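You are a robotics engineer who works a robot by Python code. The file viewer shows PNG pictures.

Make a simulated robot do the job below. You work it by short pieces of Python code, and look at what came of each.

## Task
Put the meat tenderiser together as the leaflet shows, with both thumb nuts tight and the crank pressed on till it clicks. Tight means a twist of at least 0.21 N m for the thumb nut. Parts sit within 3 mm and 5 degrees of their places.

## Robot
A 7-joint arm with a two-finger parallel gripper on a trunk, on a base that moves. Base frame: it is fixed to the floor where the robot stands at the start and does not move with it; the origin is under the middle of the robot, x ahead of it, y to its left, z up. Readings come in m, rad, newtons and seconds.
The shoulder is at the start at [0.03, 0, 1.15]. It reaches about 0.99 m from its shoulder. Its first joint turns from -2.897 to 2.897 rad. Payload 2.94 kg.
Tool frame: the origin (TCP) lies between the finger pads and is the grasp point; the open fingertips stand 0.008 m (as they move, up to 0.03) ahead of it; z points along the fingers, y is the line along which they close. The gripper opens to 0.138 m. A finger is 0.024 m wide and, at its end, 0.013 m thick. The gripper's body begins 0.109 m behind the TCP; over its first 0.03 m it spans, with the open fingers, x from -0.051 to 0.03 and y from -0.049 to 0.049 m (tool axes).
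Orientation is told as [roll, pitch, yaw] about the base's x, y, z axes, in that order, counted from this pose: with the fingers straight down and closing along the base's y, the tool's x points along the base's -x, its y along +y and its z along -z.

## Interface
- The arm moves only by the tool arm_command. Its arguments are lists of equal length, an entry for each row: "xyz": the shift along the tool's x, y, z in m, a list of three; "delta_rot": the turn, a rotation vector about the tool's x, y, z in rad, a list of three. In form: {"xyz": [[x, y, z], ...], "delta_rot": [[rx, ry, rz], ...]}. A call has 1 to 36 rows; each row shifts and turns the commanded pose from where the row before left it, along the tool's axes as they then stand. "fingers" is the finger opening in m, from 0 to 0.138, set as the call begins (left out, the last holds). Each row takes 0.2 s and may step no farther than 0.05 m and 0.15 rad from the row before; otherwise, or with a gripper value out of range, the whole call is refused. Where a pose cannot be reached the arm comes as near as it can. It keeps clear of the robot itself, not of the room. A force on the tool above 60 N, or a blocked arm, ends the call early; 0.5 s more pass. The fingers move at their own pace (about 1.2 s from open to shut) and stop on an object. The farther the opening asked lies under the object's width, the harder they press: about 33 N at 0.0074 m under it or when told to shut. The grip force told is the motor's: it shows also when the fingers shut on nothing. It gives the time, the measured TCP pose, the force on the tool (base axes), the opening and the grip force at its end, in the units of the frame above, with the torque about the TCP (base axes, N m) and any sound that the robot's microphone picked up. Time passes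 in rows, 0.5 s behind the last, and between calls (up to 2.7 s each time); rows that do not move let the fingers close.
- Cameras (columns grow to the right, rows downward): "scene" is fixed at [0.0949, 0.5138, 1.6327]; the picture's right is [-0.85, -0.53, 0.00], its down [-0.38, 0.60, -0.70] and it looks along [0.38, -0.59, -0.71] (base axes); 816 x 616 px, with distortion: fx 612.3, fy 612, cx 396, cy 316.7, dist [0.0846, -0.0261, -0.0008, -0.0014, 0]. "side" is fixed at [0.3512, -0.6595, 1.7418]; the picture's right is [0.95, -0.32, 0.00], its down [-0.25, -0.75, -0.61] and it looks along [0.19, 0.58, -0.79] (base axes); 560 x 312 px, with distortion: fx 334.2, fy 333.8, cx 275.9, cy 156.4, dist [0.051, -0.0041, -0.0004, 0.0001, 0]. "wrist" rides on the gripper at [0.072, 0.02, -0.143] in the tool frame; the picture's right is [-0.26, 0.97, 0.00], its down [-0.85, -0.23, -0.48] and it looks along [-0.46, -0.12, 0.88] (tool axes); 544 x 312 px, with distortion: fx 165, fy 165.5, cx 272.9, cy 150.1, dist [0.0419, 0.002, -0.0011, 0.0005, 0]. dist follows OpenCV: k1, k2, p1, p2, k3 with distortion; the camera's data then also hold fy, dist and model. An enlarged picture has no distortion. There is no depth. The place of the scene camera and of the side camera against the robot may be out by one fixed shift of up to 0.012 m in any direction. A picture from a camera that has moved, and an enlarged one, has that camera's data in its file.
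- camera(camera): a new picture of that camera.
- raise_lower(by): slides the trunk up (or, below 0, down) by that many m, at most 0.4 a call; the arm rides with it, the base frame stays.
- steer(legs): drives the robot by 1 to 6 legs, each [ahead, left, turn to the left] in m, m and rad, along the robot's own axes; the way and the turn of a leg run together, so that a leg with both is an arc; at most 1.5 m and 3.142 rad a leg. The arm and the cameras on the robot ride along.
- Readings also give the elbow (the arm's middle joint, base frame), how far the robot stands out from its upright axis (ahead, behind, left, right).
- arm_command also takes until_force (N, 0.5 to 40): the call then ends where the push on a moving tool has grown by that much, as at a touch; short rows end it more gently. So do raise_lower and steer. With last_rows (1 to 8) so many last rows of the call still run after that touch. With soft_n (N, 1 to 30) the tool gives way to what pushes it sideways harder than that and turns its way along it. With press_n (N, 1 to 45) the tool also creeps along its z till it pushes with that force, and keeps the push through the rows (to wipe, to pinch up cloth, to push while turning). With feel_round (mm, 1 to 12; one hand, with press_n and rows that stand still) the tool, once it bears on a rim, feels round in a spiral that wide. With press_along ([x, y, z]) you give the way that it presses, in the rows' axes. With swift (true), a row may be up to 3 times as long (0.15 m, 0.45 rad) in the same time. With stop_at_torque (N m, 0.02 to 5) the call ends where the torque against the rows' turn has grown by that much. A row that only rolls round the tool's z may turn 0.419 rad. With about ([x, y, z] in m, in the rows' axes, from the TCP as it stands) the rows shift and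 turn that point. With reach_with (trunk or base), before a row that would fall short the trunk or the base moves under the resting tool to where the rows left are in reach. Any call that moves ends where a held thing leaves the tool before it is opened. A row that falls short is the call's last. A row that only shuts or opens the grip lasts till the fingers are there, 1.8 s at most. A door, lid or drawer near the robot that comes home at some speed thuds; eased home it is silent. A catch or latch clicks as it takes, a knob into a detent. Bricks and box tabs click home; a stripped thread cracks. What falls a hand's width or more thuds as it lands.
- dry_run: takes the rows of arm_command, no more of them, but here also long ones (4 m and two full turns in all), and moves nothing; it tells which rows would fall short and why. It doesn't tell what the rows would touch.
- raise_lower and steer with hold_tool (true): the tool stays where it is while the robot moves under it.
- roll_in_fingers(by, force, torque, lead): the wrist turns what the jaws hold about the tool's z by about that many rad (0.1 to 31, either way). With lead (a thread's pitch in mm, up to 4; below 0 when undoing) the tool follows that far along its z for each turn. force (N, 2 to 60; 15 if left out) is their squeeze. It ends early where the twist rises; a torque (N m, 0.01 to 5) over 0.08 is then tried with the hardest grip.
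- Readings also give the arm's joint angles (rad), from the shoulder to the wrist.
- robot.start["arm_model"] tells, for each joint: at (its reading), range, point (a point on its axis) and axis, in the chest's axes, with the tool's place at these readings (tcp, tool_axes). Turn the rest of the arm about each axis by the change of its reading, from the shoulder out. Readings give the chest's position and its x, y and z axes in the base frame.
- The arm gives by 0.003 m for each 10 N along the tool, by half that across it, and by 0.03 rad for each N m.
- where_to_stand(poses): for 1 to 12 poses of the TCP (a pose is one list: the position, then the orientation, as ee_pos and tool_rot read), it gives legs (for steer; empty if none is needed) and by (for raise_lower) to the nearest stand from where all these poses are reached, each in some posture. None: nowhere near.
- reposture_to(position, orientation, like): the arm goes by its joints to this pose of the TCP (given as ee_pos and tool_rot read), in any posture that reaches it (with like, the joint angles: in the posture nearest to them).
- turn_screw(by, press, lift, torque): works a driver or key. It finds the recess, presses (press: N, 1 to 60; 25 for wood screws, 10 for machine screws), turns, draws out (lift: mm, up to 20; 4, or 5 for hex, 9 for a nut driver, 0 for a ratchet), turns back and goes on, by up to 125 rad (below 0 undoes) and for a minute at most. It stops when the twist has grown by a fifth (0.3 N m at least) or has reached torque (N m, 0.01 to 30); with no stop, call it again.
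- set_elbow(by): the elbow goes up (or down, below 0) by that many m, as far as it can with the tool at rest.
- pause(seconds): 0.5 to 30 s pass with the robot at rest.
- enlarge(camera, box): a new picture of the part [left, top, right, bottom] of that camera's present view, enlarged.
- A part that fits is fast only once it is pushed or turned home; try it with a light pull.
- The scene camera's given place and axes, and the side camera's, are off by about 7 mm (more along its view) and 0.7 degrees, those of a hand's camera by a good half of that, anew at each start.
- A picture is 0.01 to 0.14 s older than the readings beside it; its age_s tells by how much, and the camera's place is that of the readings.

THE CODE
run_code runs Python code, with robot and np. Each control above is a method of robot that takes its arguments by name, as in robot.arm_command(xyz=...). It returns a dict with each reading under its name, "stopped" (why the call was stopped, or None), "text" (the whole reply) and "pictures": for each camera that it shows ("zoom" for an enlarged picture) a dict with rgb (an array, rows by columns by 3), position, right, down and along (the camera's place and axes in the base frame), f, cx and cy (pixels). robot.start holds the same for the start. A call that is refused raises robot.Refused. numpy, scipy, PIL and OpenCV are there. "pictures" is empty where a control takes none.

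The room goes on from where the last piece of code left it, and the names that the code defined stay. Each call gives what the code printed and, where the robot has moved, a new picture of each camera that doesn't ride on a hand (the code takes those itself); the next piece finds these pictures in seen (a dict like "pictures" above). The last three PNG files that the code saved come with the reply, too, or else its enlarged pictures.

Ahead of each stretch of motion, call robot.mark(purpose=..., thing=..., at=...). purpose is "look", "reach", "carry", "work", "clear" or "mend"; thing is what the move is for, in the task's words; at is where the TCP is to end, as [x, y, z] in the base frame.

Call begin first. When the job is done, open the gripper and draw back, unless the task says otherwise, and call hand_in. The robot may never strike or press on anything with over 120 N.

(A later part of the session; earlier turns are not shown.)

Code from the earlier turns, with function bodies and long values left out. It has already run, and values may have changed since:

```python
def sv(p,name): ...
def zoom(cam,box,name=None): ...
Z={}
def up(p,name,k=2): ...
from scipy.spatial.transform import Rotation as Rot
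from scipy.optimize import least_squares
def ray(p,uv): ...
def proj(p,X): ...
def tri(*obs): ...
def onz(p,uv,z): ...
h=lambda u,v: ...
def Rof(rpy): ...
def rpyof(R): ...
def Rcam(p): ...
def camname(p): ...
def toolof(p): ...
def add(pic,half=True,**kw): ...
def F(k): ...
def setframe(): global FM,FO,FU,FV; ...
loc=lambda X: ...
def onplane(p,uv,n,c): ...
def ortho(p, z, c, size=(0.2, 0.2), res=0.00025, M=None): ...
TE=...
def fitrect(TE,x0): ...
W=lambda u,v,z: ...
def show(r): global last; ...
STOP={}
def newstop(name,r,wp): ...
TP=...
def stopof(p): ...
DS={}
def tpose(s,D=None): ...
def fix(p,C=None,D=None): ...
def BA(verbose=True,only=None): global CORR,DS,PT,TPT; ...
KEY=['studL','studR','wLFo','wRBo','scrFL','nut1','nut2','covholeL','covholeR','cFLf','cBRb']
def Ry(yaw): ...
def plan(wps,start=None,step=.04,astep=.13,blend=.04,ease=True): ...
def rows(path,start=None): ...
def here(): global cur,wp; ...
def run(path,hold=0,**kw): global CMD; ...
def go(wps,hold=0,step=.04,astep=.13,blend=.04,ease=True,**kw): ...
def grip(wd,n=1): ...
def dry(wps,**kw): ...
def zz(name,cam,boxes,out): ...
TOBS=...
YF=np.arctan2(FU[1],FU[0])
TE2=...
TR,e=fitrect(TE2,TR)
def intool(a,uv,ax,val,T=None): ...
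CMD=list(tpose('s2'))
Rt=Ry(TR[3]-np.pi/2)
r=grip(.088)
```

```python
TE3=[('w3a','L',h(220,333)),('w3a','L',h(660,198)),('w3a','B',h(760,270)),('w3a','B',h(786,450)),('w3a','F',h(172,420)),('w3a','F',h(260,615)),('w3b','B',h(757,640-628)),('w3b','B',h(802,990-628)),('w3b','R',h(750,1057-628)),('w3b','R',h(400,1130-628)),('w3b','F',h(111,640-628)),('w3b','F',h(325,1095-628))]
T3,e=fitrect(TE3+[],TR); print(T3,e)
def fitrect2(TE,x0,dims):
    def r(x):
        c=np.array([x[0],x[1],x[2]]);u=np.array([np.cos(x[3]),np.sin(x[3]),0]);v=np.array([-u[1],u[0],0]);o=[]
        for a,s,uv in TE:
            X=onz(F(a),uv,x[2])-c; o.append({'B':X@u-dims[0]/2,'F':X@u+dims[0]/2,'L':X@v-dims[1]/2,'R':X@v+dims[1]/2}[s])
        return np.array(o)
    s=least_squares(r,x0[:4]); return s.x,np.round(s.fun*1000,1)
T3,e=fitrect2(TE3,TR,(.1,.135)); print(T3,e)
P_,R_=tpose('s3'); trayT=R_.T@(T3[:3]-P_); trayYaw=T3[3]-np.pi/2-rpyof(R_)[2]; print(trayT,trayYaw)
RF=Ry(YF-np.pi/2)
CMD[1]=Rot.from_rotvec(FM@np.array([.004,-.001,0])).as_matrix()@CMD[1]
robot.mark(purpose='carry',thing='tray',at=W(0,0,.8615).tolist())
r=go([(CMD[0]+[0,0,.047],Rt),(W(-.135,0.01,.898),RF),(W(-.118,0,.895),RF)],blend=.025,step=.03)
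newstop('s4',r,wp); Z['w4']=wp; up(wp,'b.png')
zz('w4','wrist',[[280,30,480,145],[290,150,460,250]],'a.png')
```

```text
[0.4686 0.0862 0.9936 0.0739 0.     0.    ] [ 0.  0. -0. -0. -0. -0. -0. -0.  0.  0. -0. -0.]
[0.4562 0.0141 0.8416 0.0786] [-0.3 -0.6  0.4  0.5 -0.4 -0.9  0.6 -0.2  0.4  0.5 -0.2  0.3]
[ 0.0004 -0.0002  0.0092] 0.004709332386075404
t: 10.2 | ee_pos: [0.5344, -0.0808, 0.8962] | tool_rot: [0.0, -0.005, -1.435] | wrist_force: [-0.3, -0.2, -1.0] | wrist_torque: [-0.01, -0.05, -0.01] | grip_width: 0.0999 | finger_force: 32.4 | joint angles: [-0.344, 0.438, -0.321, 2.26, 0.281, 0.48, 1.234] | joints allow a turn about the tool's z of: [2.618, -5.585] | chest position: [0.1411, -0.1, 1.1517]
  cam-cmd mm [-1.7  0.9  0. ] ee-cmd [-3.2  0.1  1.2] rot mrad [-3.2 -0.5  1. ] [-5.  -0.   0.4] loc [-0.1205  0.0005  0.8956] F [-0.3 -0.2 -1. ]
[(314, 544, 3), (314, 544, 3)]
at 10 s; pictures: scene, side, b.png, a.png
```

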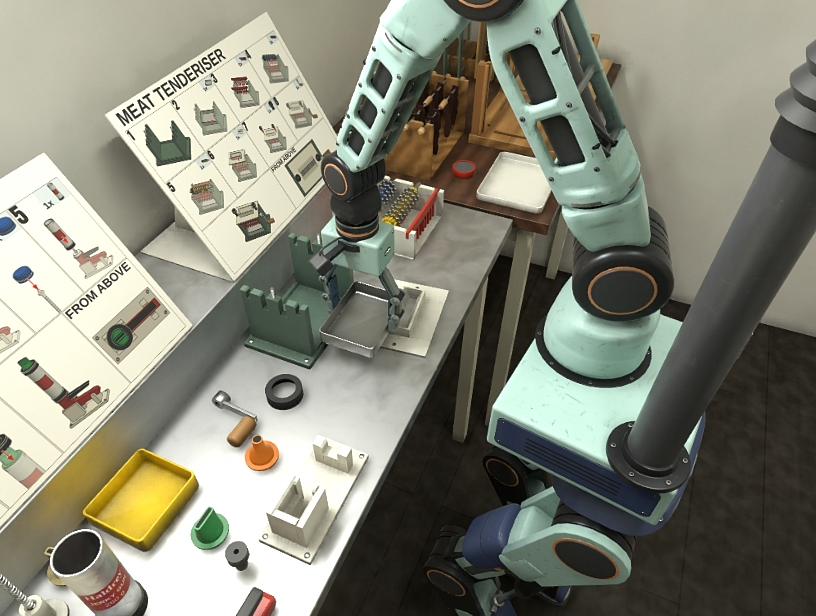

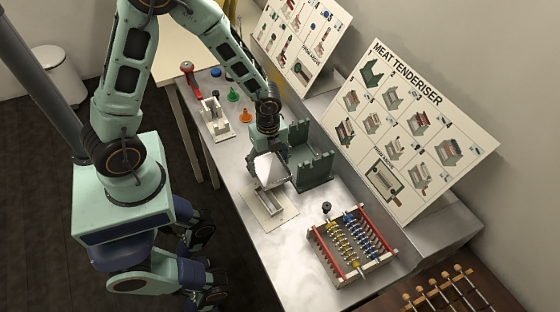

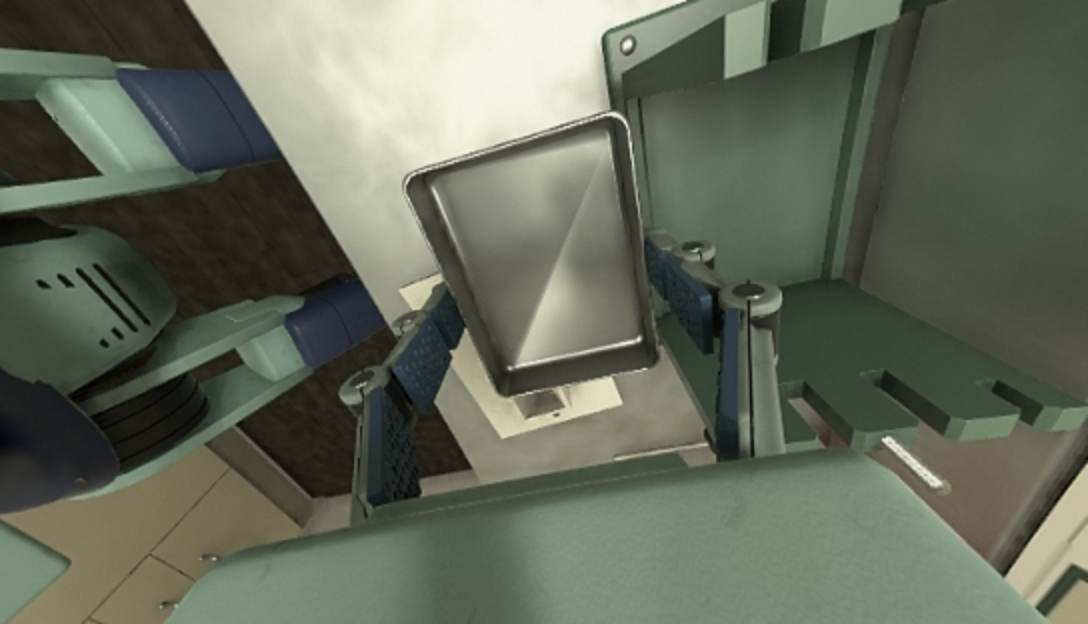

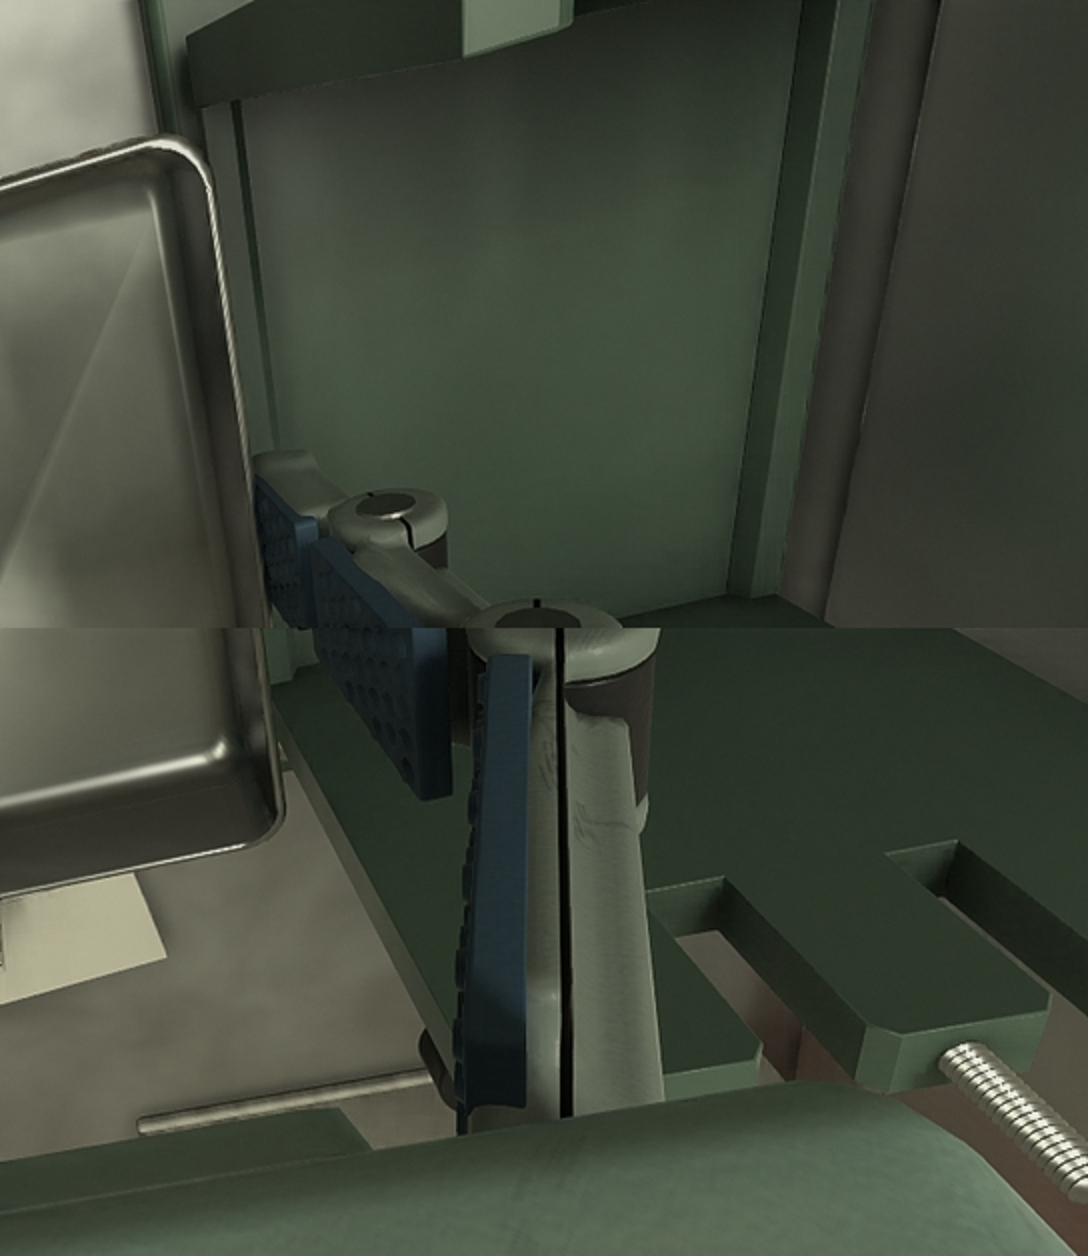

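```python
def locate(s,obs,verbose=True):
    # obs: (picture, world point, pixel)
    def res(d):
        D={s:d}; P_,R_=tpose(s,D); E=R_@STOP[s]['ee'][1].T
        r=[d/np.r_[[.0008]*3,[.0015]*3],(P_-STOP[s]['ee'][0])/.0008,np.array([E[2,1],E[0,2],E[1,0]])/.0015]
        for a,X,uv in obs:
            p=fix(Z[a],None,D); dd=(X-p['position'])@p['along']; r.append((proj(p,X)[0]-uv)*dd/p['f']/.0003)
        return np.concatenate(r)
    q=least_squares(res,np.zeros(6),x_scale=1e-3,loss='soft_l1',f_scale=2); DS[s]=q.x
    P_,R_=tpose(s)
    print('tool',loc(P_),'tilt mrad',np.round(Rot.from_matrix(R_@RF.T).as_rotvec()@FM*1000,1),'-cmd',np.round((P_-CMD[0])@FM*1000,1),'res mm',np.round(q.fun[12:]*.3,1))
ZT=.943
locate('s4',[('w4a',W(-.06,.069,ZT),h(463,57)),('w4a',W(-.06,.081,.8298),h(186,38)),('w4b',W(-.0105,-.069,ZT-.031),h(724,877-628)),('w4b',W(.0118,-.069,ZT-.0295),h(886,853-628)),('w4b',W(.0222,-.069,ZT-.0295),h(958,841-628)),('w4b',PT['covBR'],h(167,957-628)),('w4',PT['scrFL'],h(627,45))])
P_,R_=tpose('s4'); zr=P_[2]-.0085
for a,uv in [('w4a',(10,183)),('w4a',(135,144)),('w4b',(10,896-628)),('w4b',(235,849-628))]: print(loc(onz(F(a),h(*uv),zr)))
for uv in [(229,101),(241,98),(800,5),(833,5),(729,593),(753,597),(778,594)]: print('rail',uv,loc(onz(F('w4a'),h(*uv),.8298)),loc(onz(F('w4a'),h(*uv),.8345)))
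print('riser',loc(onz(F('w4a'),h(938,5),.8195)),loc(onz(F('w4a'),h(826,615),.8195)))
print(intool('w4b',h(660,635-628),0,.014),intool('w4a',h(447,520),0,.014))
```

```text
tool [-0.1197  0.0003  0.8956] tilt mrad [-4.  -0.5  0.7] -cmd [-1.7  0.3  0.6] res mm [-0.1  0.1 -0.3 -0.5  0.  -0.1 -0.1  0.1  0.3 -0.2 -0.1 -0.1  0.6  0.5]
[-0.0989  0.0678  0.8871]
[-0.0805  0.0679  0.8871]
[-0.1228 -0.0666  0.8871]
[-0.0802 -0.0664  0.8871]
rail (229, 101) [-0.0534  0.0682  0.8298] [-0.0545  0.0683  0.8345]
rail (241, 98) [-0.0511  0.0681  0.8298] [-0.0522  0.0682  0.8345]
rail (800, 5) [0.0511 0.0556 0.8298] [0.0477 0.056  0.8345]
rail (833, 5) [0.0571 0.054  0.8298] [0.0535 0.0545 0.8345]
rail (729, 593) [ 0.0523 -0.0695  0.8298] [ 0.0488 -0.0663  0.8345]
rail (753, 597) [ 0.0583 -0.0723  0.8298] [ 0.0546 -0.069   0.8345]
rail (778, 594) [ 0.0642 -0.073   0.8298] [ 0.0604 -0.0697  0.8345]
riser [0.0847 0.0477 0.8195] [ 0.0855 -0.0902  0.8195]
[ 0.014   0.0672 -0.0634] [ 0.014   0.0668 -0.0248]
at 10 s; pictures: none, as the robot has not moved
```

```python
CMD[0]=tpose('s4')[0].copy()
r=go([W(0,-.0003,.885),W(0,-.0003,.870)],step=.022,blend=.012)
newstop('s5',r,wp); Z['w5']=wp; up(wp,'a.png')
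Z['g5']=zoom('scene',[240,240,390,365],'b.png')
```

```text
t: 12.3 | ee_pos: [0.6544, -0.0642, 0.8709] | tool_rot: [0.005, -0.002, -1.434] | wrist_force: [-1.1, -0.2, -1.6] | wrist_torque: [-0.01, -0.01, -0.01] | grip_width: 0.0999 | finger_force: 32.7 | joint angles: [-0.302, 0.702, -0.29, 1.845, 0.314, 0.634, 1.255] | joints allow a turn about the tool's z of: [2.269, -5.411] | chest position: [0.1408, -0.1004, 1.1504]
  cam-cmd mm [1.2 1.1 0.4] ee-cmd [-0.1  0.6  0.9] rot mrad [ 1.8 -3.8  0.2] [-2.  -5.   1.4] loc [0.0005 0.0006 0.8706] F [-1.1 -0.  -1.6]
at 12 s; pictures: scene, side, a.png, b.png
```

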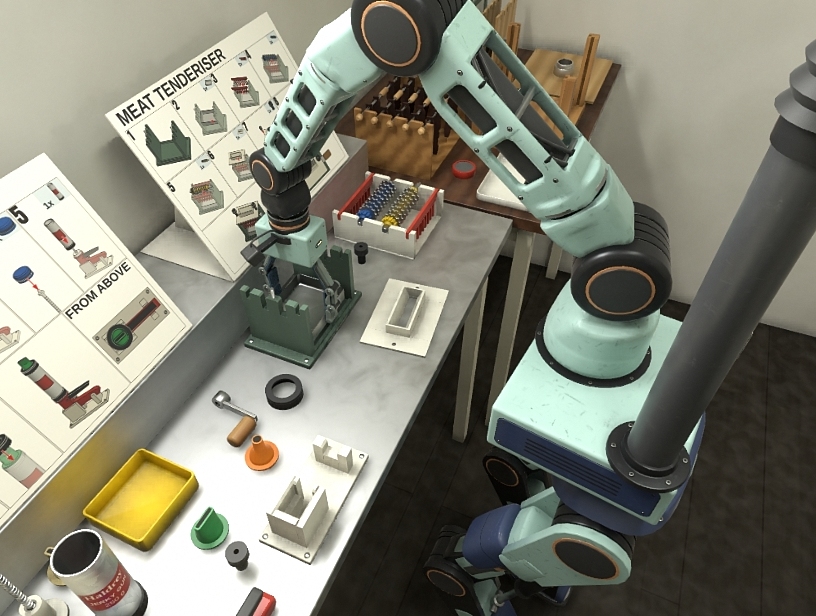

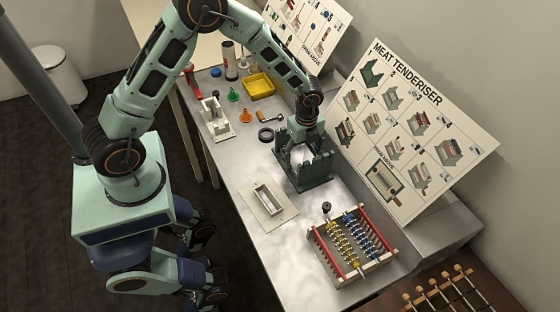

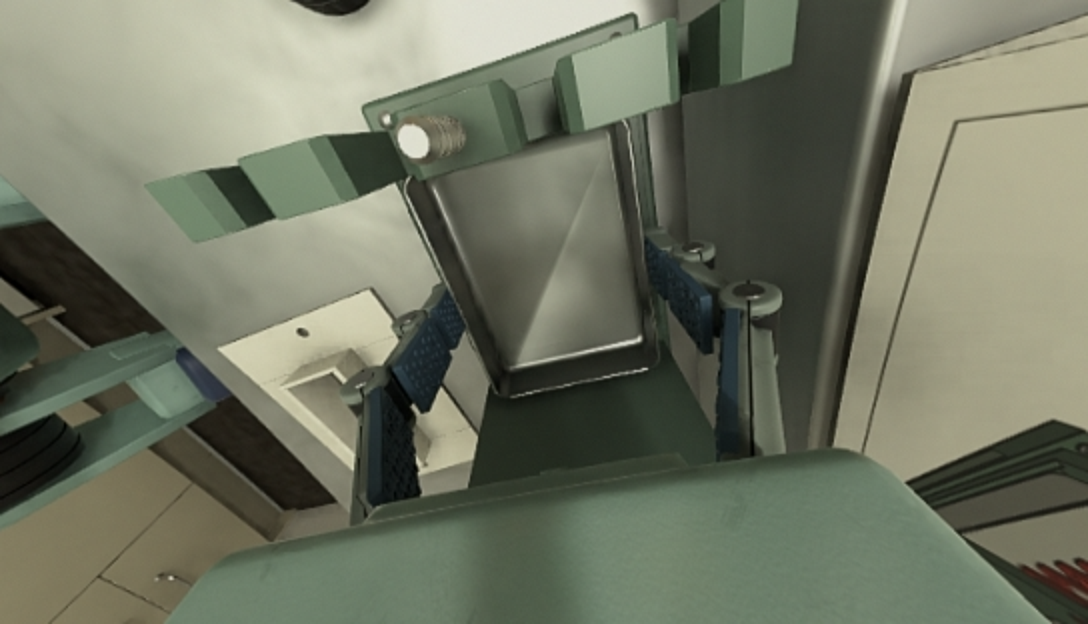

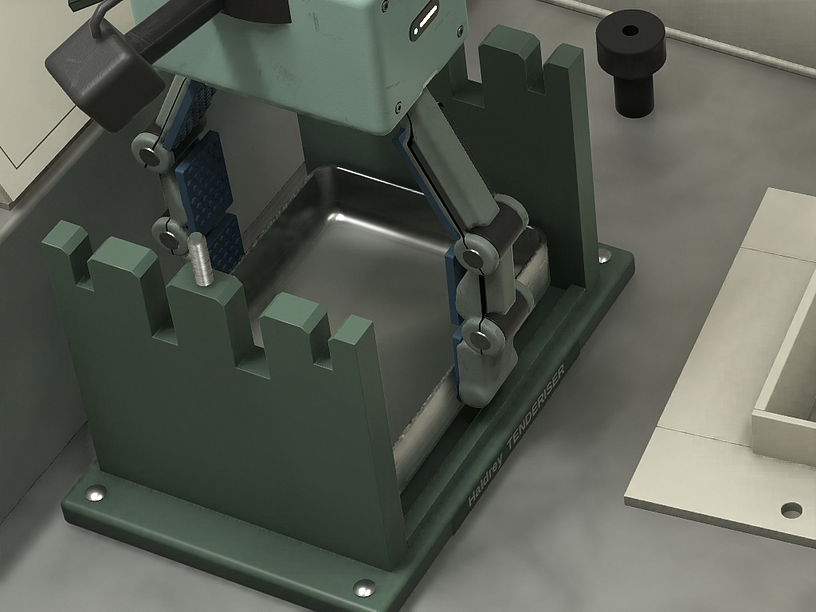

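```python
add('w5',studL=(413,141),wLFo=(144,185),wLFi=(195,243),wLBi=(793,64),covholeL=(302,332),covFL=(218,349),covBL=(369,288))
TOBS+=[('g5','s5','bm4',(399,107)),('g5','s5','bm3',(462,32)),('g3','s3','bm2',(473,54)),('g3','s3','bm4',(475,159)),('g3','s3','bm3',(542,61))]
locate('s5',[('w5',W(0,.075,.963),h(413,141)),('w5',W(-.06,.081,ZT),h(144,185)),('w5',W(-.06,.069,ZT),h(195,243)),('w5',W(.06,.069,ZT),h(793,64)),('w5',PT['covholeL'],h(302,332))])
d=W(0,0,0)-tpose('s5')[0]; d[2]=-.0115; d[:2]=np.clip(d[:2],-.001,.001); print(d@FM)
r=go([CMD[0]+d],step=.003,ease=False,until_force=4)
```

```text
tool [0.0007 0.0003 0.8709] tilt mrad [-0.9 -5.1  2.2] -cmd [0.7 0.6 0.9] res mm [ 0.2 -0.  -0.3 -0.2 -0.2 -0.  -0.2  0.   1.4  0.3]
[-0.0007 -0.0003 -0.0115]
t: 13.8 | ee_pos: [0.6551, -0.0657, 0.8645] | tool_rot: [0.003, 0.003, -1.436] | wrist_force: [0.9, -0.2, 1.0] | wrist_torque: [0.03, 0.01, -0.05] | grip_width: 0.0999 | finger_force: 32.5 | joint angles: [-0.291, 0.716, -0.281, 1.843, 0.323, 0.625, 1.244] | joints allow a turn about the tool's z of: [2.269, -5.411] | chest position: [0.1405, -0.1004, 1.1503] | stopped in row 4: the force on the tool changed by as much as was asked; the commanded pose now lies on the row's line, as far along as the tool got
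  cam-cmd mm [ 1.4 -0.2  4.1] ee-cmd [ 1.1 -0.6  6. ] rot mrad [ 5.  -3.4 -1.3] [ 3.  -3.  -0.6] loc [ 0.0006 -0.001   0.8635] F [ 0.9 -0.3  1. ]
STOPPED stopped in row 4: the force on the tool changed by as much as was asked; the commanded pose now lies on the row's line, as far along as the tool got
at 14 s; pictures: scene, side
```

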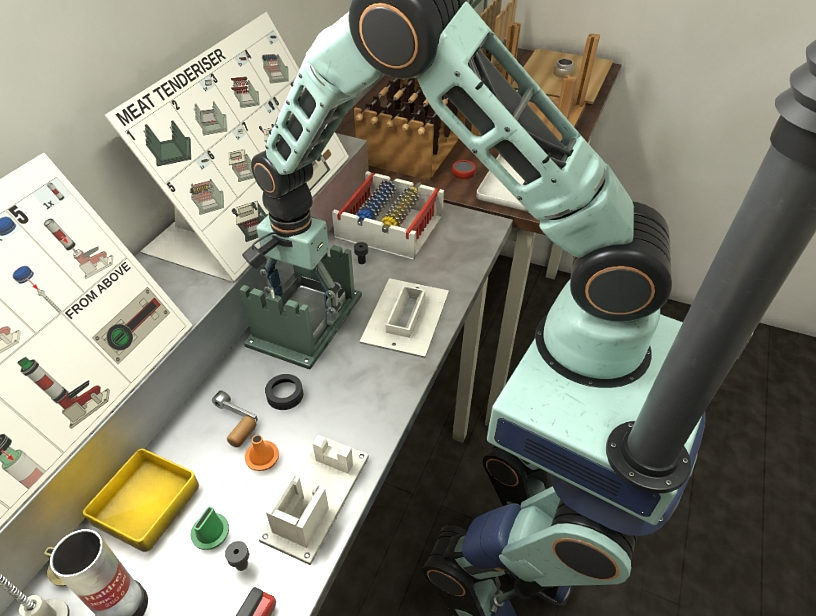

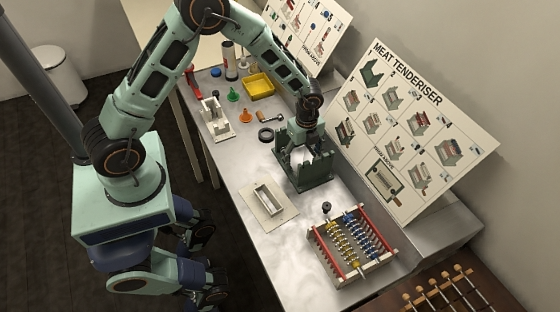

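```python
newstop('s6',r,wp); Z['w6']=wp; up(wp,'a.png')
Z['g6']=zoom('scene',[290,270,390,365],'b.png')
Z['g6_s']=zoom('side',[255,135,350,195]); up(Z['g6_s'],'c.png')
# thickness of the cover and of the frame's base
n=np.array([-np.sin(.257),np.cos(.257),0])
print(onplane(F('tr'),(722,97),n,PT['covFL']),onplane(F('tr'),(721,109),n,PT['covFL']))
print(onplane(F('w3b'),h(443,1195-628),n,PT['covFL']),onplane(F('w3b'),h(446,1183-628),n,PT['covFL']))
for uv in [(300,519),(300,541)]: print(loc(onplane(F('fL'),uv,FV,W(0,.1,0))))
```

```text
[ 0.4237 -0.1012  0.8224] [ 0.4238 -0.1012  0.8171]
[ 0.4229 -0.1014  0.8184] [ 0.4236 -0.1012  0.8147]
[0.001  0.1    0.8286]
[0.0028 0.1    0.818 ]
at 14 s; pictures: a.png, b.png, c.png
```

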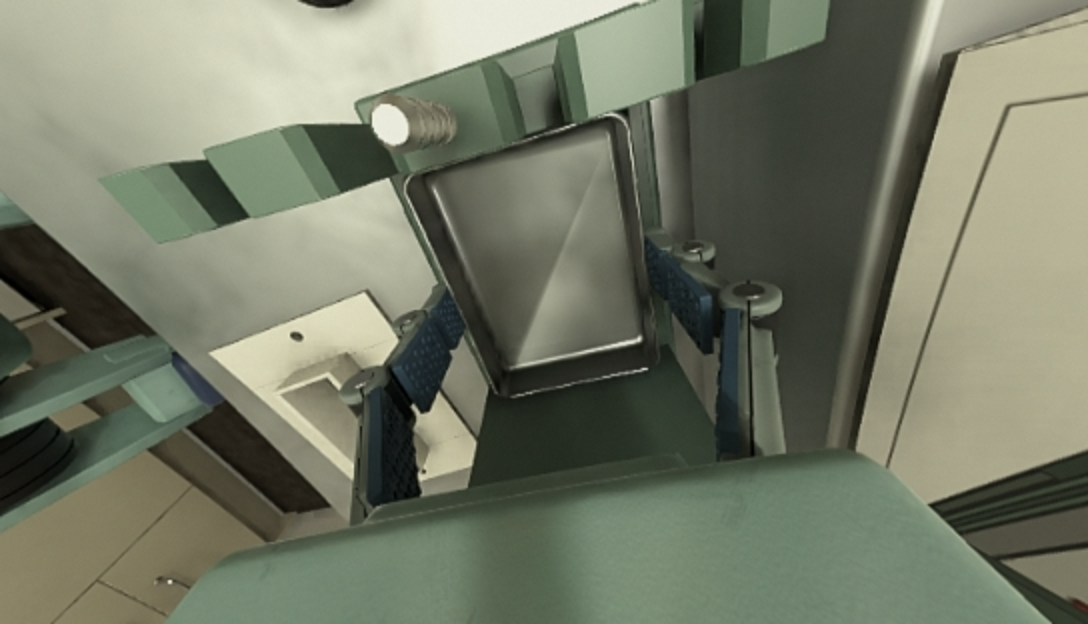

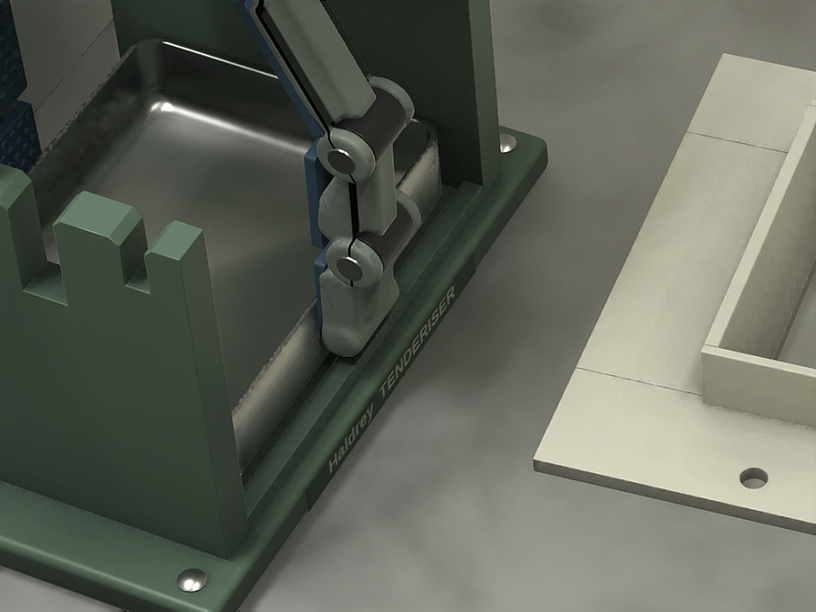

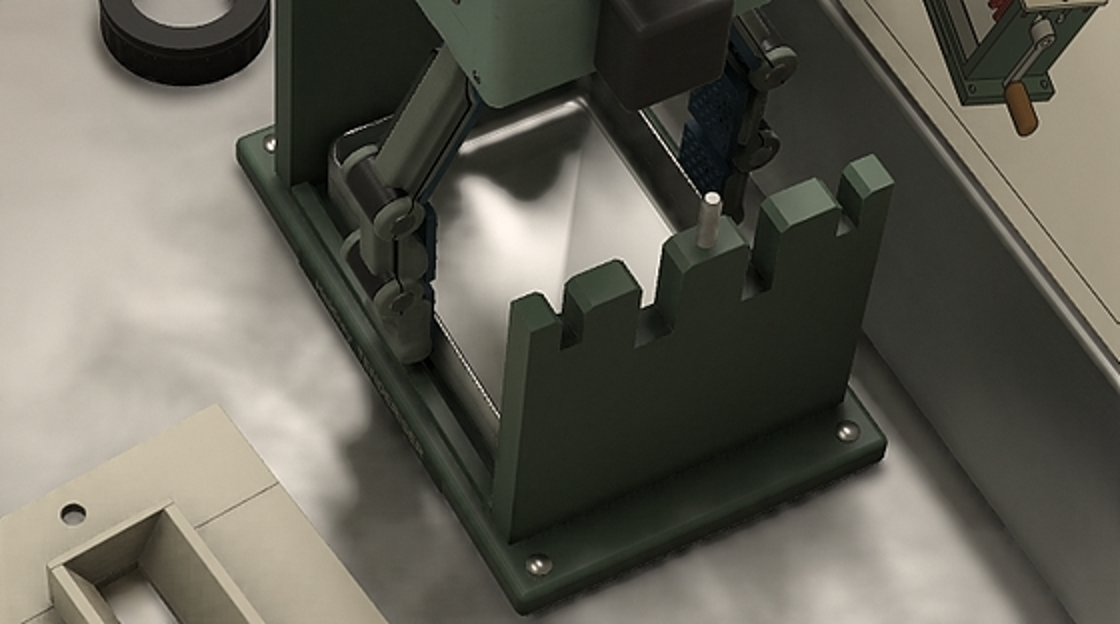

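```python
robot.mark(purpose='clear',thing='tray',at=W(0,0,.92).tolist())
r=grip(.112)
r=go([W(0,0,.93)],step=.035)
cB=np.mean([PT[k] for k in('cBLf','cBLb','cBRf','cBRb')],0); cF=np.mean([PT[k] for k in('cFLf','cFLb','cFRf','cFRb')],0); print(loc(cB),loc(cF))
for k in('cBLf','cBLb','cBRf','cBRb','cFLf','cFLb','cFRf','cFRb'): print(k,loc(PT[k]))
robot.mark(purpose='reach',thing='rear comb',at=(cB+[0,0,.016]).tolist())
lb=loc(cB)
pth=[(W(0,0,1.02),RF),W(lb[0],lb[1]+.02,1.01),W(lb[0],lb[1],.935)]
dry(pth)
```

```text
t: 14.4 | ee_pos: [0.6547, -0.0653, 0.8643] | tool_rot: [0.003, 0.003, -1.434] | wrist_force: [0.2, 0.3, 0.0] | mean force: [0.1, -0.13, 0.23] | wrist_torque: [-0.02, -0.02, 0.03] | grip_width: 0.1119 | finger_force: 0.1 | joint angles: [-0.291, 0.716, -0.281, 1.845, 0.323, 0.623, 1.244] | joints allow a turn about the tool's z of: [2.269, -5.411] | chest position: [0.1405, -0.1005, 1.1504]
  cam-cmd mm [-0.2  0.7 -1.2] ee-cmd [-0.5  0.2  0.8] rot mrad [ 5.  -3.3 -0.7] [ 3.  -3.   1.4] loc [ 0.0002 -0.0006  0.8633] F [0.2 0.3 0. ]
t: 15.7 | ee_pos: [0.6539, -0.066, 0.9295] | tool_rot: [0.003, 0.003, -1.434] | wrist_force: [-0.5, -0.3, -0.3] | wrist_torque: [0.04, -0.01, 0.01] | grip_width: 0.1119 | finger_force: 0.0 | joint angles: [-0.332, 0.585, -0.333, 1.838, 0.271, 0.759, 1.286] | joints allow a turn about the tool's z of: [2.269, -5.411] | chest position: [0.1405, -0.1005, 1.1504]
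  cam-cmd mm [-0.8 -1.   1. ] ee-cmd [-0.8 -1.4 -0.5] rot mrad [ 6.2 -4.3 -1.8] [ 3.  -3.   1.4] loc [-0.0008 -0.0012  0.9302] F [-0.5 -0.2 -0.3]
[ 0.0502 -0.3155  0.8829] [-0.0996 -0.3156  0.8829]
cBLf [ 0.0473 -0.2351  0.8831]
cBLb [ 0.0531 -0.2352  0.883 ]
cBRf [ 0.0473 -0.3958  0.8829]
cBRb [ 0.0531 -0.3959  0.8828]
cFLf [-0.1023 -0.2352  0.8829]
cFLb [-0.0968 -0.2352  0.8829]
cFRf [-0.1023 -0.3959  0.8829]
cFRb [-0.0968 -0.396   0.8828]
14 every row is in reach
at 16 s; pictures: scene, side
```

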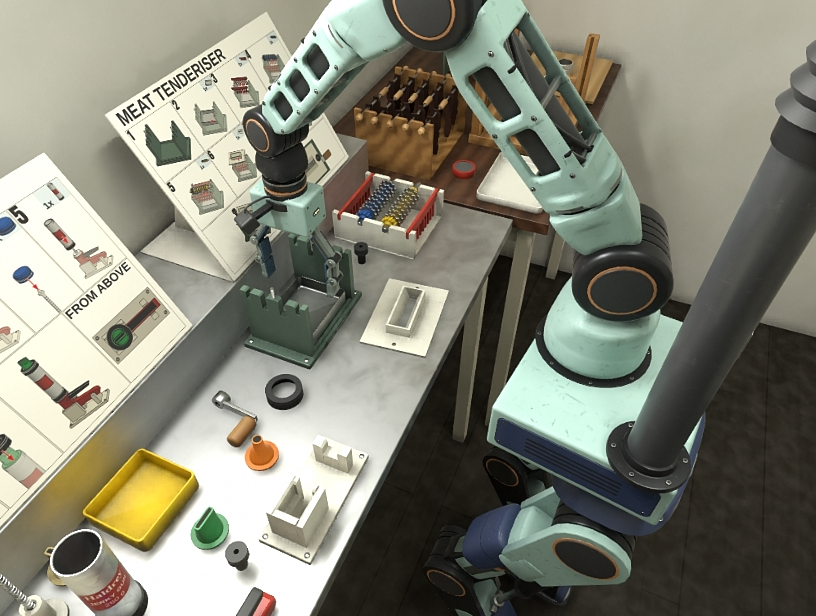

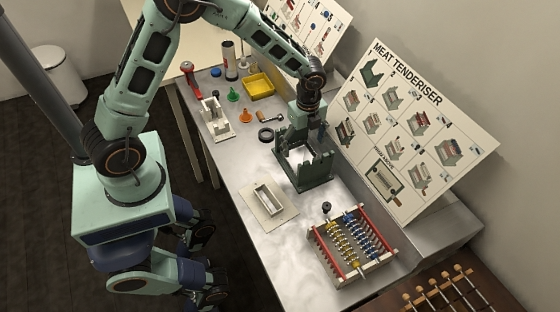

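```python
r=go(pth,fingers=.018)
newstop('s7',r,wp); Z['w7']=wp; up(wp,'a.png')
zz('w7','wrist',[[100,20,320,150],[150,130,330,235]],'b.png')
Z['g7']=zoom('scene',[240,235,380,365],'c.png')
```

```text
t: 19.0 | ee_pos: [0.744, -0.3715, 0.9363] | tool_rot: [0.003, 0.002, -1.434] | wrist_force: [0.6, 0.3, 0.6] | wrist_torque: [0.01, 0.02, -0.03] | grip_width: 0.0176 | finger_force: 0.1 | joint angles: [0.257, 0.951, -0.358, 1.131, 0.328, 1.112, 0.815] | joints allow a turn about the tool's z of: [2.443, -4.363] | chest position: [0.1404, -0.1004, 1.1504]
  cam-cmd mm [-1.4 -0.2  1.6] ee-cmd [-3.  -0.8  1.3] rot mrad [ 4.2 -3.8 -0.7] [ 2.  -3.   1.4] loc [ 0.048  -0.316   0.9365] F [0.6 0.2 0.6]
[(314, 544, 3), (314, 544, 3)]
at 19 s; pictures: scene, side, a.png, b.png, c.png
```

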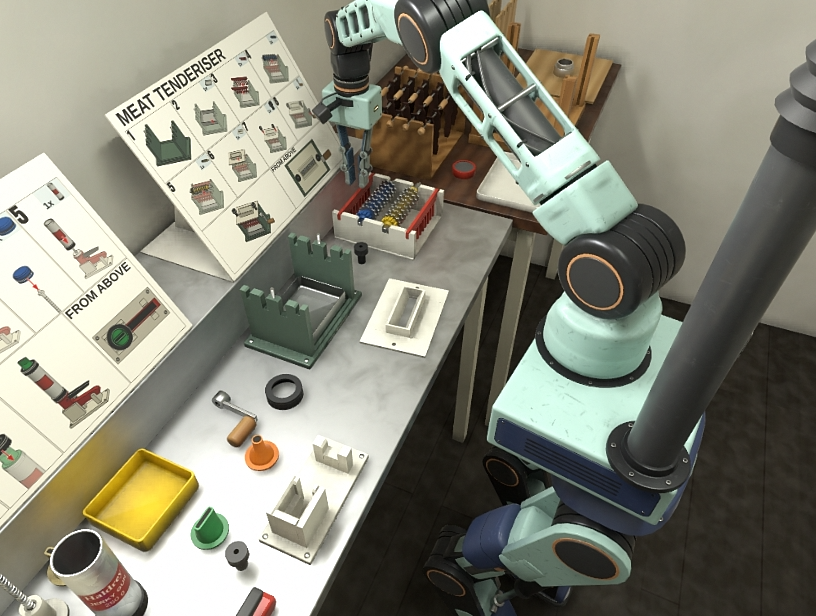

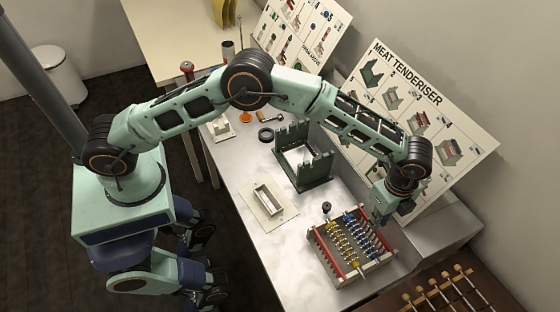

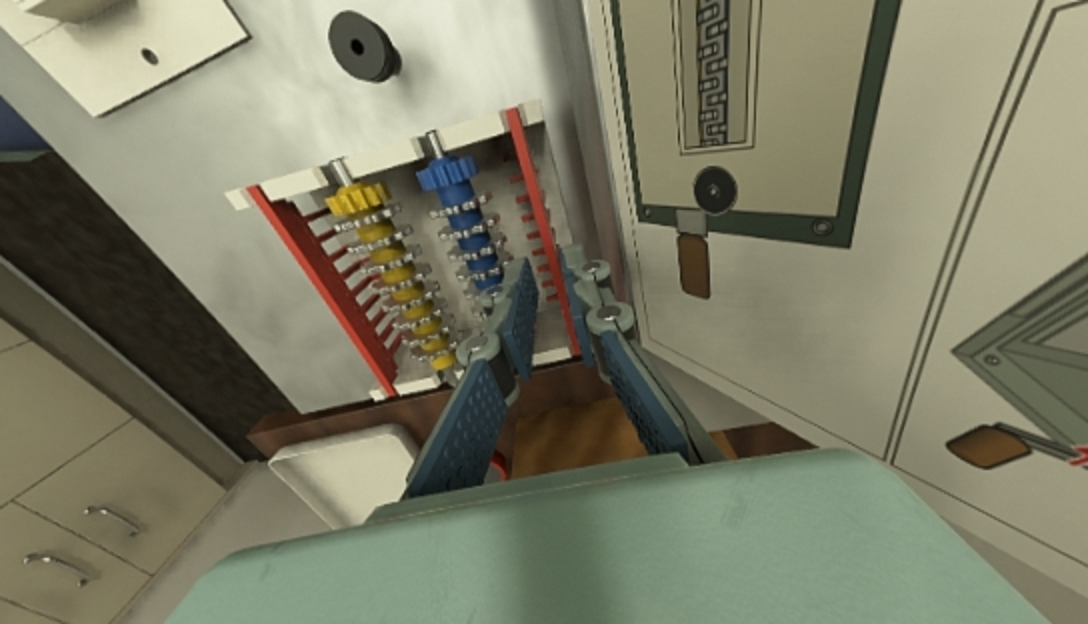

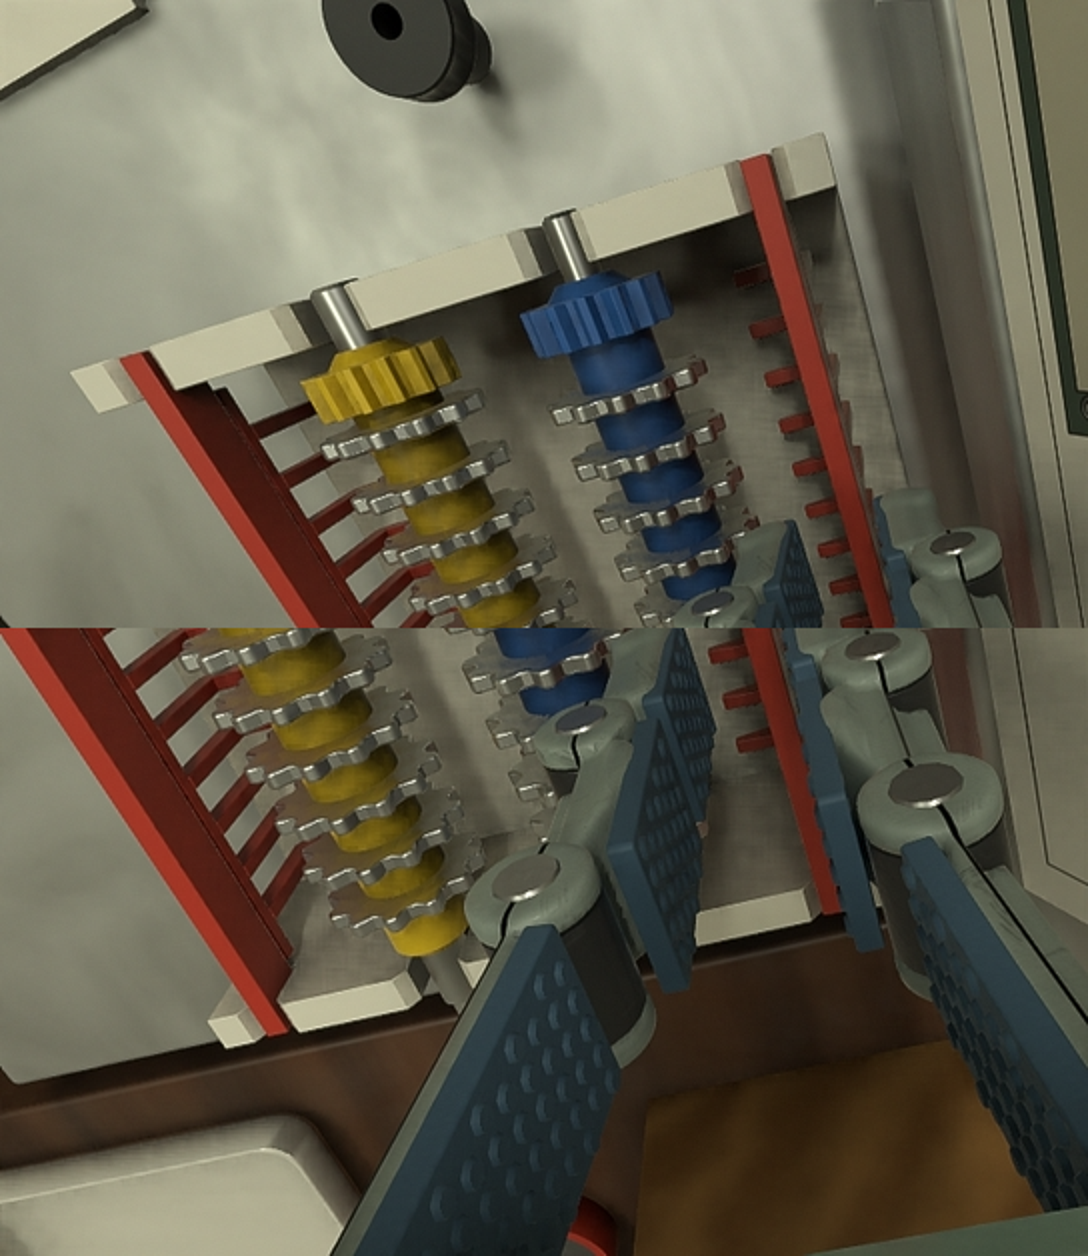

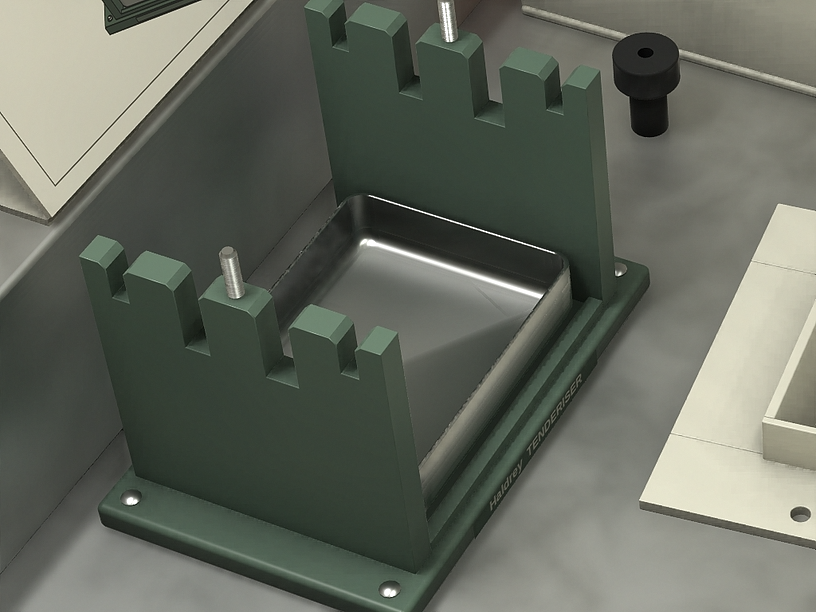

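```python
add('w7a',nut1=(387,21),cFLf=(120,358),cFLb=(141,352),cBLf=(741,161),cBLb=(767,153))
add('w7b',cFRf=(269,1036-628),cFRb=(287,1033-628),cBRf=(822,915-628),cBRb=(843,911-628))
add('w7',covholeR=(150,56),covBR=(247,37),covFR=(95,116))
BA(only=KEY); setframe(); YF=np.arctan2(FU[1],FU[0]); RF=Ry(YF-np.pi/2); print(FO,np.degrees(YF))
for k in('cBLf','cBLb','cBRf','cBRb','cFLf','cFLb','cFRf','cFRb','wLFo','wLFi','wRFi','wRBi'): print(k,loc(PT[k]))
P_,R_=tpose('s7'); print('tool',loc(P_),Rot.from_matrix(R_@RF.T).as_rotvec()@FM)
print('tip',intool('w7a',h(796,521),0,.012),intool('w7a',h(873,497),0,.012),intool('w7a',h(822,600),0,-.012))
print('rack walls',[loc(onz(F('w7a'),h(*uv),.884)) for uv in [(70,372),(97,413),(823,131),(835,186)]],[loc(onz(F('w7b'),h(uv[0],uv[1]-628),.884)) for uv in [(208,1021),(226,1048)]])
for uv in [(221,358),(373,401)]: print('shaft end',loc(onplane(F('rack'),uv,FV,W(0,-.2335,0))))
for uv in [(559,213),(331,287),(577,279),(355,347)]: print('shaft',loc(onz(F('w7a'),h(*uv),.869)))
for a,uv in [('rack_s3',(481,172)),('rack_s3',(286,262)),('rack_s4',(803,922-624)),('rack_s4',(632,1103-624))]: print(a,loc(onz(F(a),h(*uv),.869)))
print('tray',[loc(onz(F('g7'),uv,.8545)) for uv in [(375,195),(555,250),(563,272),(440,421),(338,207)]])
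```

```text
cost 94.82662162395403 343 {'scene': array([-0.0019, -0.0031,  0.0109, -0.0084,  0.0025,  0.0093]), 'side': array([ 0.008 ,  0.0035,  0.0071, -0.0077,  0.0027, -0.0036]), 'wrist': array([-0.0021, -0.0002,  0.0003, -0.0009, -0.0004,  0.0013])} {'s0': array([-0.0002, -0.    ,  0.0004,  0.    ,  0.0002, -0.0001]), 's1': array([-0.0002, -0.0002,  0.0002, -0.0002, -0.0006,  0.0004]), 's2': array([-0.0007, -0.0001,  0.0008, -0.0015, -0.    ,  0.0006]), 's3': array([ 0.0005, -0.0012,  0.0007, -0.0012, -0.0007,  0.0005]), 's4': array([-0.0007, -0.0005,  0.0006, -0.0009,  0.0001, -0.0003]), 's5': array([-0.0006, -0.0004,  0.0002, -0.0022, -0.0011,  0.0009]), 's6': array([-0.0001, -0.0002,  0.001 , -0.001 ,  0.0001,  0.0004]), 's7': array([-0.0006, -0.0003, -0.0005, -0.0006,  0.0003,  0.0015])} {'padL+': array([ 0.0119, -0.0689,  0.0078]), 'padL-': array([-0.012 , -0.069 ,  0.0077]), 'padR+': array([0.0119, 0.0688, 0.0078]), 'padR-': array([-0.0119,  0.0687,  0.0078]), 'bs1': array([-0.021 ,  0.0486, -0.1644]), 'bs2': array([ 0.021 ,  0.0486, -0.1644]), 'bs3': array([-0.021 ,  0.0486, -0.1223]), 'bs4': array([ 0.021 ,  0.0485, -0.1224]), 'bm1': array([-0.0208, -0.0486, -0.1642]), 'bm2': array([ 0.0211, -0.0487, -0.1642]), 'bm3': array([-0.0209, -0.0487, -0.122 ]), 'bm4': array([ 0.021 , -0.0488, -0.1222])}
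studL [0.644  0.0098 0.9631] [0.4 0.4 0.5]
studR [ 0.6643 -0.1385  0.963 ] [0.4 0.4 0.5]
scrFL [0.5875 0.0182 0.8301] [0.4 0.4 0.6]
nut1 [ 0.6589 -0.2538  0.8582] [0.4 0.3 0.6]
nut2 [0.4523 0.3306 0.8583] [0.6 0.6 0.6]
covholeL [ 0.4841 -0.0953  0.8229] [0.4 0.4 0.5]
covholeR [ 0.5222 -0.2405  0.823 ] [0.4 0.4 0.5]
wLFo [0.584  0.0075 0.943 ] [0.4 0.4 0.5]
wRBo [ 0.7249 -0.1368  0.9431] [0.5 0.5 0.5]
cFLf [ 0.5845 -0.3111  0.8834] [0.3 0.3 0.5]
cBRb [ 0.7596 -0.4494  0.8834] [0.5 0.4 0.6]
  big ('covFL', 'w2b', array([0.1, 0.8]), 2.1)
[ 0.6542 -0.0643  0.    ] 7.769147448077592
cBLf [ 0.0472 -0.235   0.8836]
cBLb [ 0.0529 -0.2351  0.8835]
cBRf [ 0.0469 -0.3957  0.8835]
cBRb [ 0.0525 -0.3958  0.8834]
cFLf [-0.1024 -0.2351  0.8834]
cFLb [-0.0969 -0.2352  0.8833]
cFRf [-0.1024 -0.3959  0.8835]
cFRb [-0.097  -0.396   0.8834]
wLFo [-0.0598  0.0807  0.943 ]
wLFi [-0.0596  0.0688  0.943 ]
wRFi [-0.0602 -0.0691  0.9431]
wRBi [ 0.0599 -0.0695  0.9431]
tool [ 0.0485 -0.3161  0.9361] [ 0.0036 -0.0033  0.0006]
tip [ 0.012  -0.0088  0.0258] [0.012  0.0086 0.0284] [-0.012  -0.0099  0.0342]
rack walls [array([-0.1148, -0.2347,  0.884 ]), array([-0.1152, -0.2443,  0.884 ]), array([ 0.0651, -0.2342,  0.884 ]), array([ 0.0649, -0.2444,  0.884 ])] [array([-0.1146, -0.3869,  0.884 ]), array([-0.1148, -0.3967,  0.884 ])]
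shaft end [ 0.0031 -0.2335  0.8743]
shaft end [-0.0515 -0.2335  0.8738]
shaft [ 0.0027 -0.2332  0.869 ]
shaft [-0.0558 -0.2335  0.869 ]
shaft [ 0.001  -0.2471  0.869 ]
shaft [-0.0576 -0.2471  0.869 ]
rack_s3 [ 0.006  -0.2328  0.869 ]
rack_s3 [-0.0486 -0.2324  0.869 ]
rack_s4 [ 0.0065 -0.3956  0.869 ]
rack_s4 [-0.0496 -0.4112  0.869 ]
tray [array([ 0.0404, -0.0692,  0.8545]), array([-0.0402, -0.0696,  0.8545]), array([-0.0488, -0.0598,  0.8545]), array([-0.044 ,  0.0292,  0.8545]), array([ 0.0503, -0.0571,  0.8545])]
at 19 s; pictures: none, as the robot has not moved
```

```python
CMD=[tpose('s7')[0].copy(),Rot.from_rotvec(FM@np.array([.001,-.003,.0006])).as_matrix()@RF]
r=go([(W(.0499,-.3154,.8985),RF)],step=.02)
r=grip(0.0)
newstop('s8',r,wp); Z['w8']=wp
zz('w8','wrist',[[100,0,320,130],[150,130,330,235]],'b.png')
Z['g8']=zoom('scene',[310,130,460,260],'c.png')
```

```text
t: 20.4 | ee_pos: [0.7474, -0.3688, 0.8967] | tool_rot: [-0.006, -0.003, -1.434] | wrist_force: [0.6, -0.2, 0.6] | wrist_torque: [-0.02, 0.04, -0.03] | grip_width: 0.0176 | finger_force: 0.1 | joint angles: [0.253, 1.012, -0.347, 1.133, 0.335, 1.052, 0.819] | joints allow a turn about the tool's z of: [2.443, -4.363] | chest position: [0.1405, -0.1005, 1.1504]
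  cam-cmd mm [ 0.5  1.3 -3.1] ee-cmd [ 1.3  1.1 -1.8] rot mrad [ 1.2  3.6 -1.1] [-3.   6.   1.2] loc [ 0.0508 -0.3142  0.896 ] F [ 0.6 -0.3  0.6]
t: 21.1 | ee_pos: [0.7473, -0.3689, 0.8966] | tool_rot: [-0.006, -0.003, -1.434] | wrist_force: [0.0, 0.4, 0.0] | mean force: [0.15, 0.19, -0.29] | wrist_torque: [0.01, 0.02, 0.0] | grip_width: 0.0057 | finger_force: 31.9 | joint angles: [0.253, 1.012, -0.347, 1.133, 0.335, 1.052, 0.819] | joints allow a turn about the tool's z of: [2.443, -4.363] | chest position: [0.1406, -0.1004, 1.1504]
  cam-cmd mm [ 0.4  1.2 -3.3] ee-cmd [ 1.2  1.  -1.9] rot mrad [ 0.9  4.1 -1.2] [-3.   6.   1.2] loc [ 0.0507 -0.3143  0.8959] F [0.1 0.4 0. ]
[(314, 544, 3), (314, 544, 3)]
at 21 s; pictures: scene, side, b.png, c.png
```

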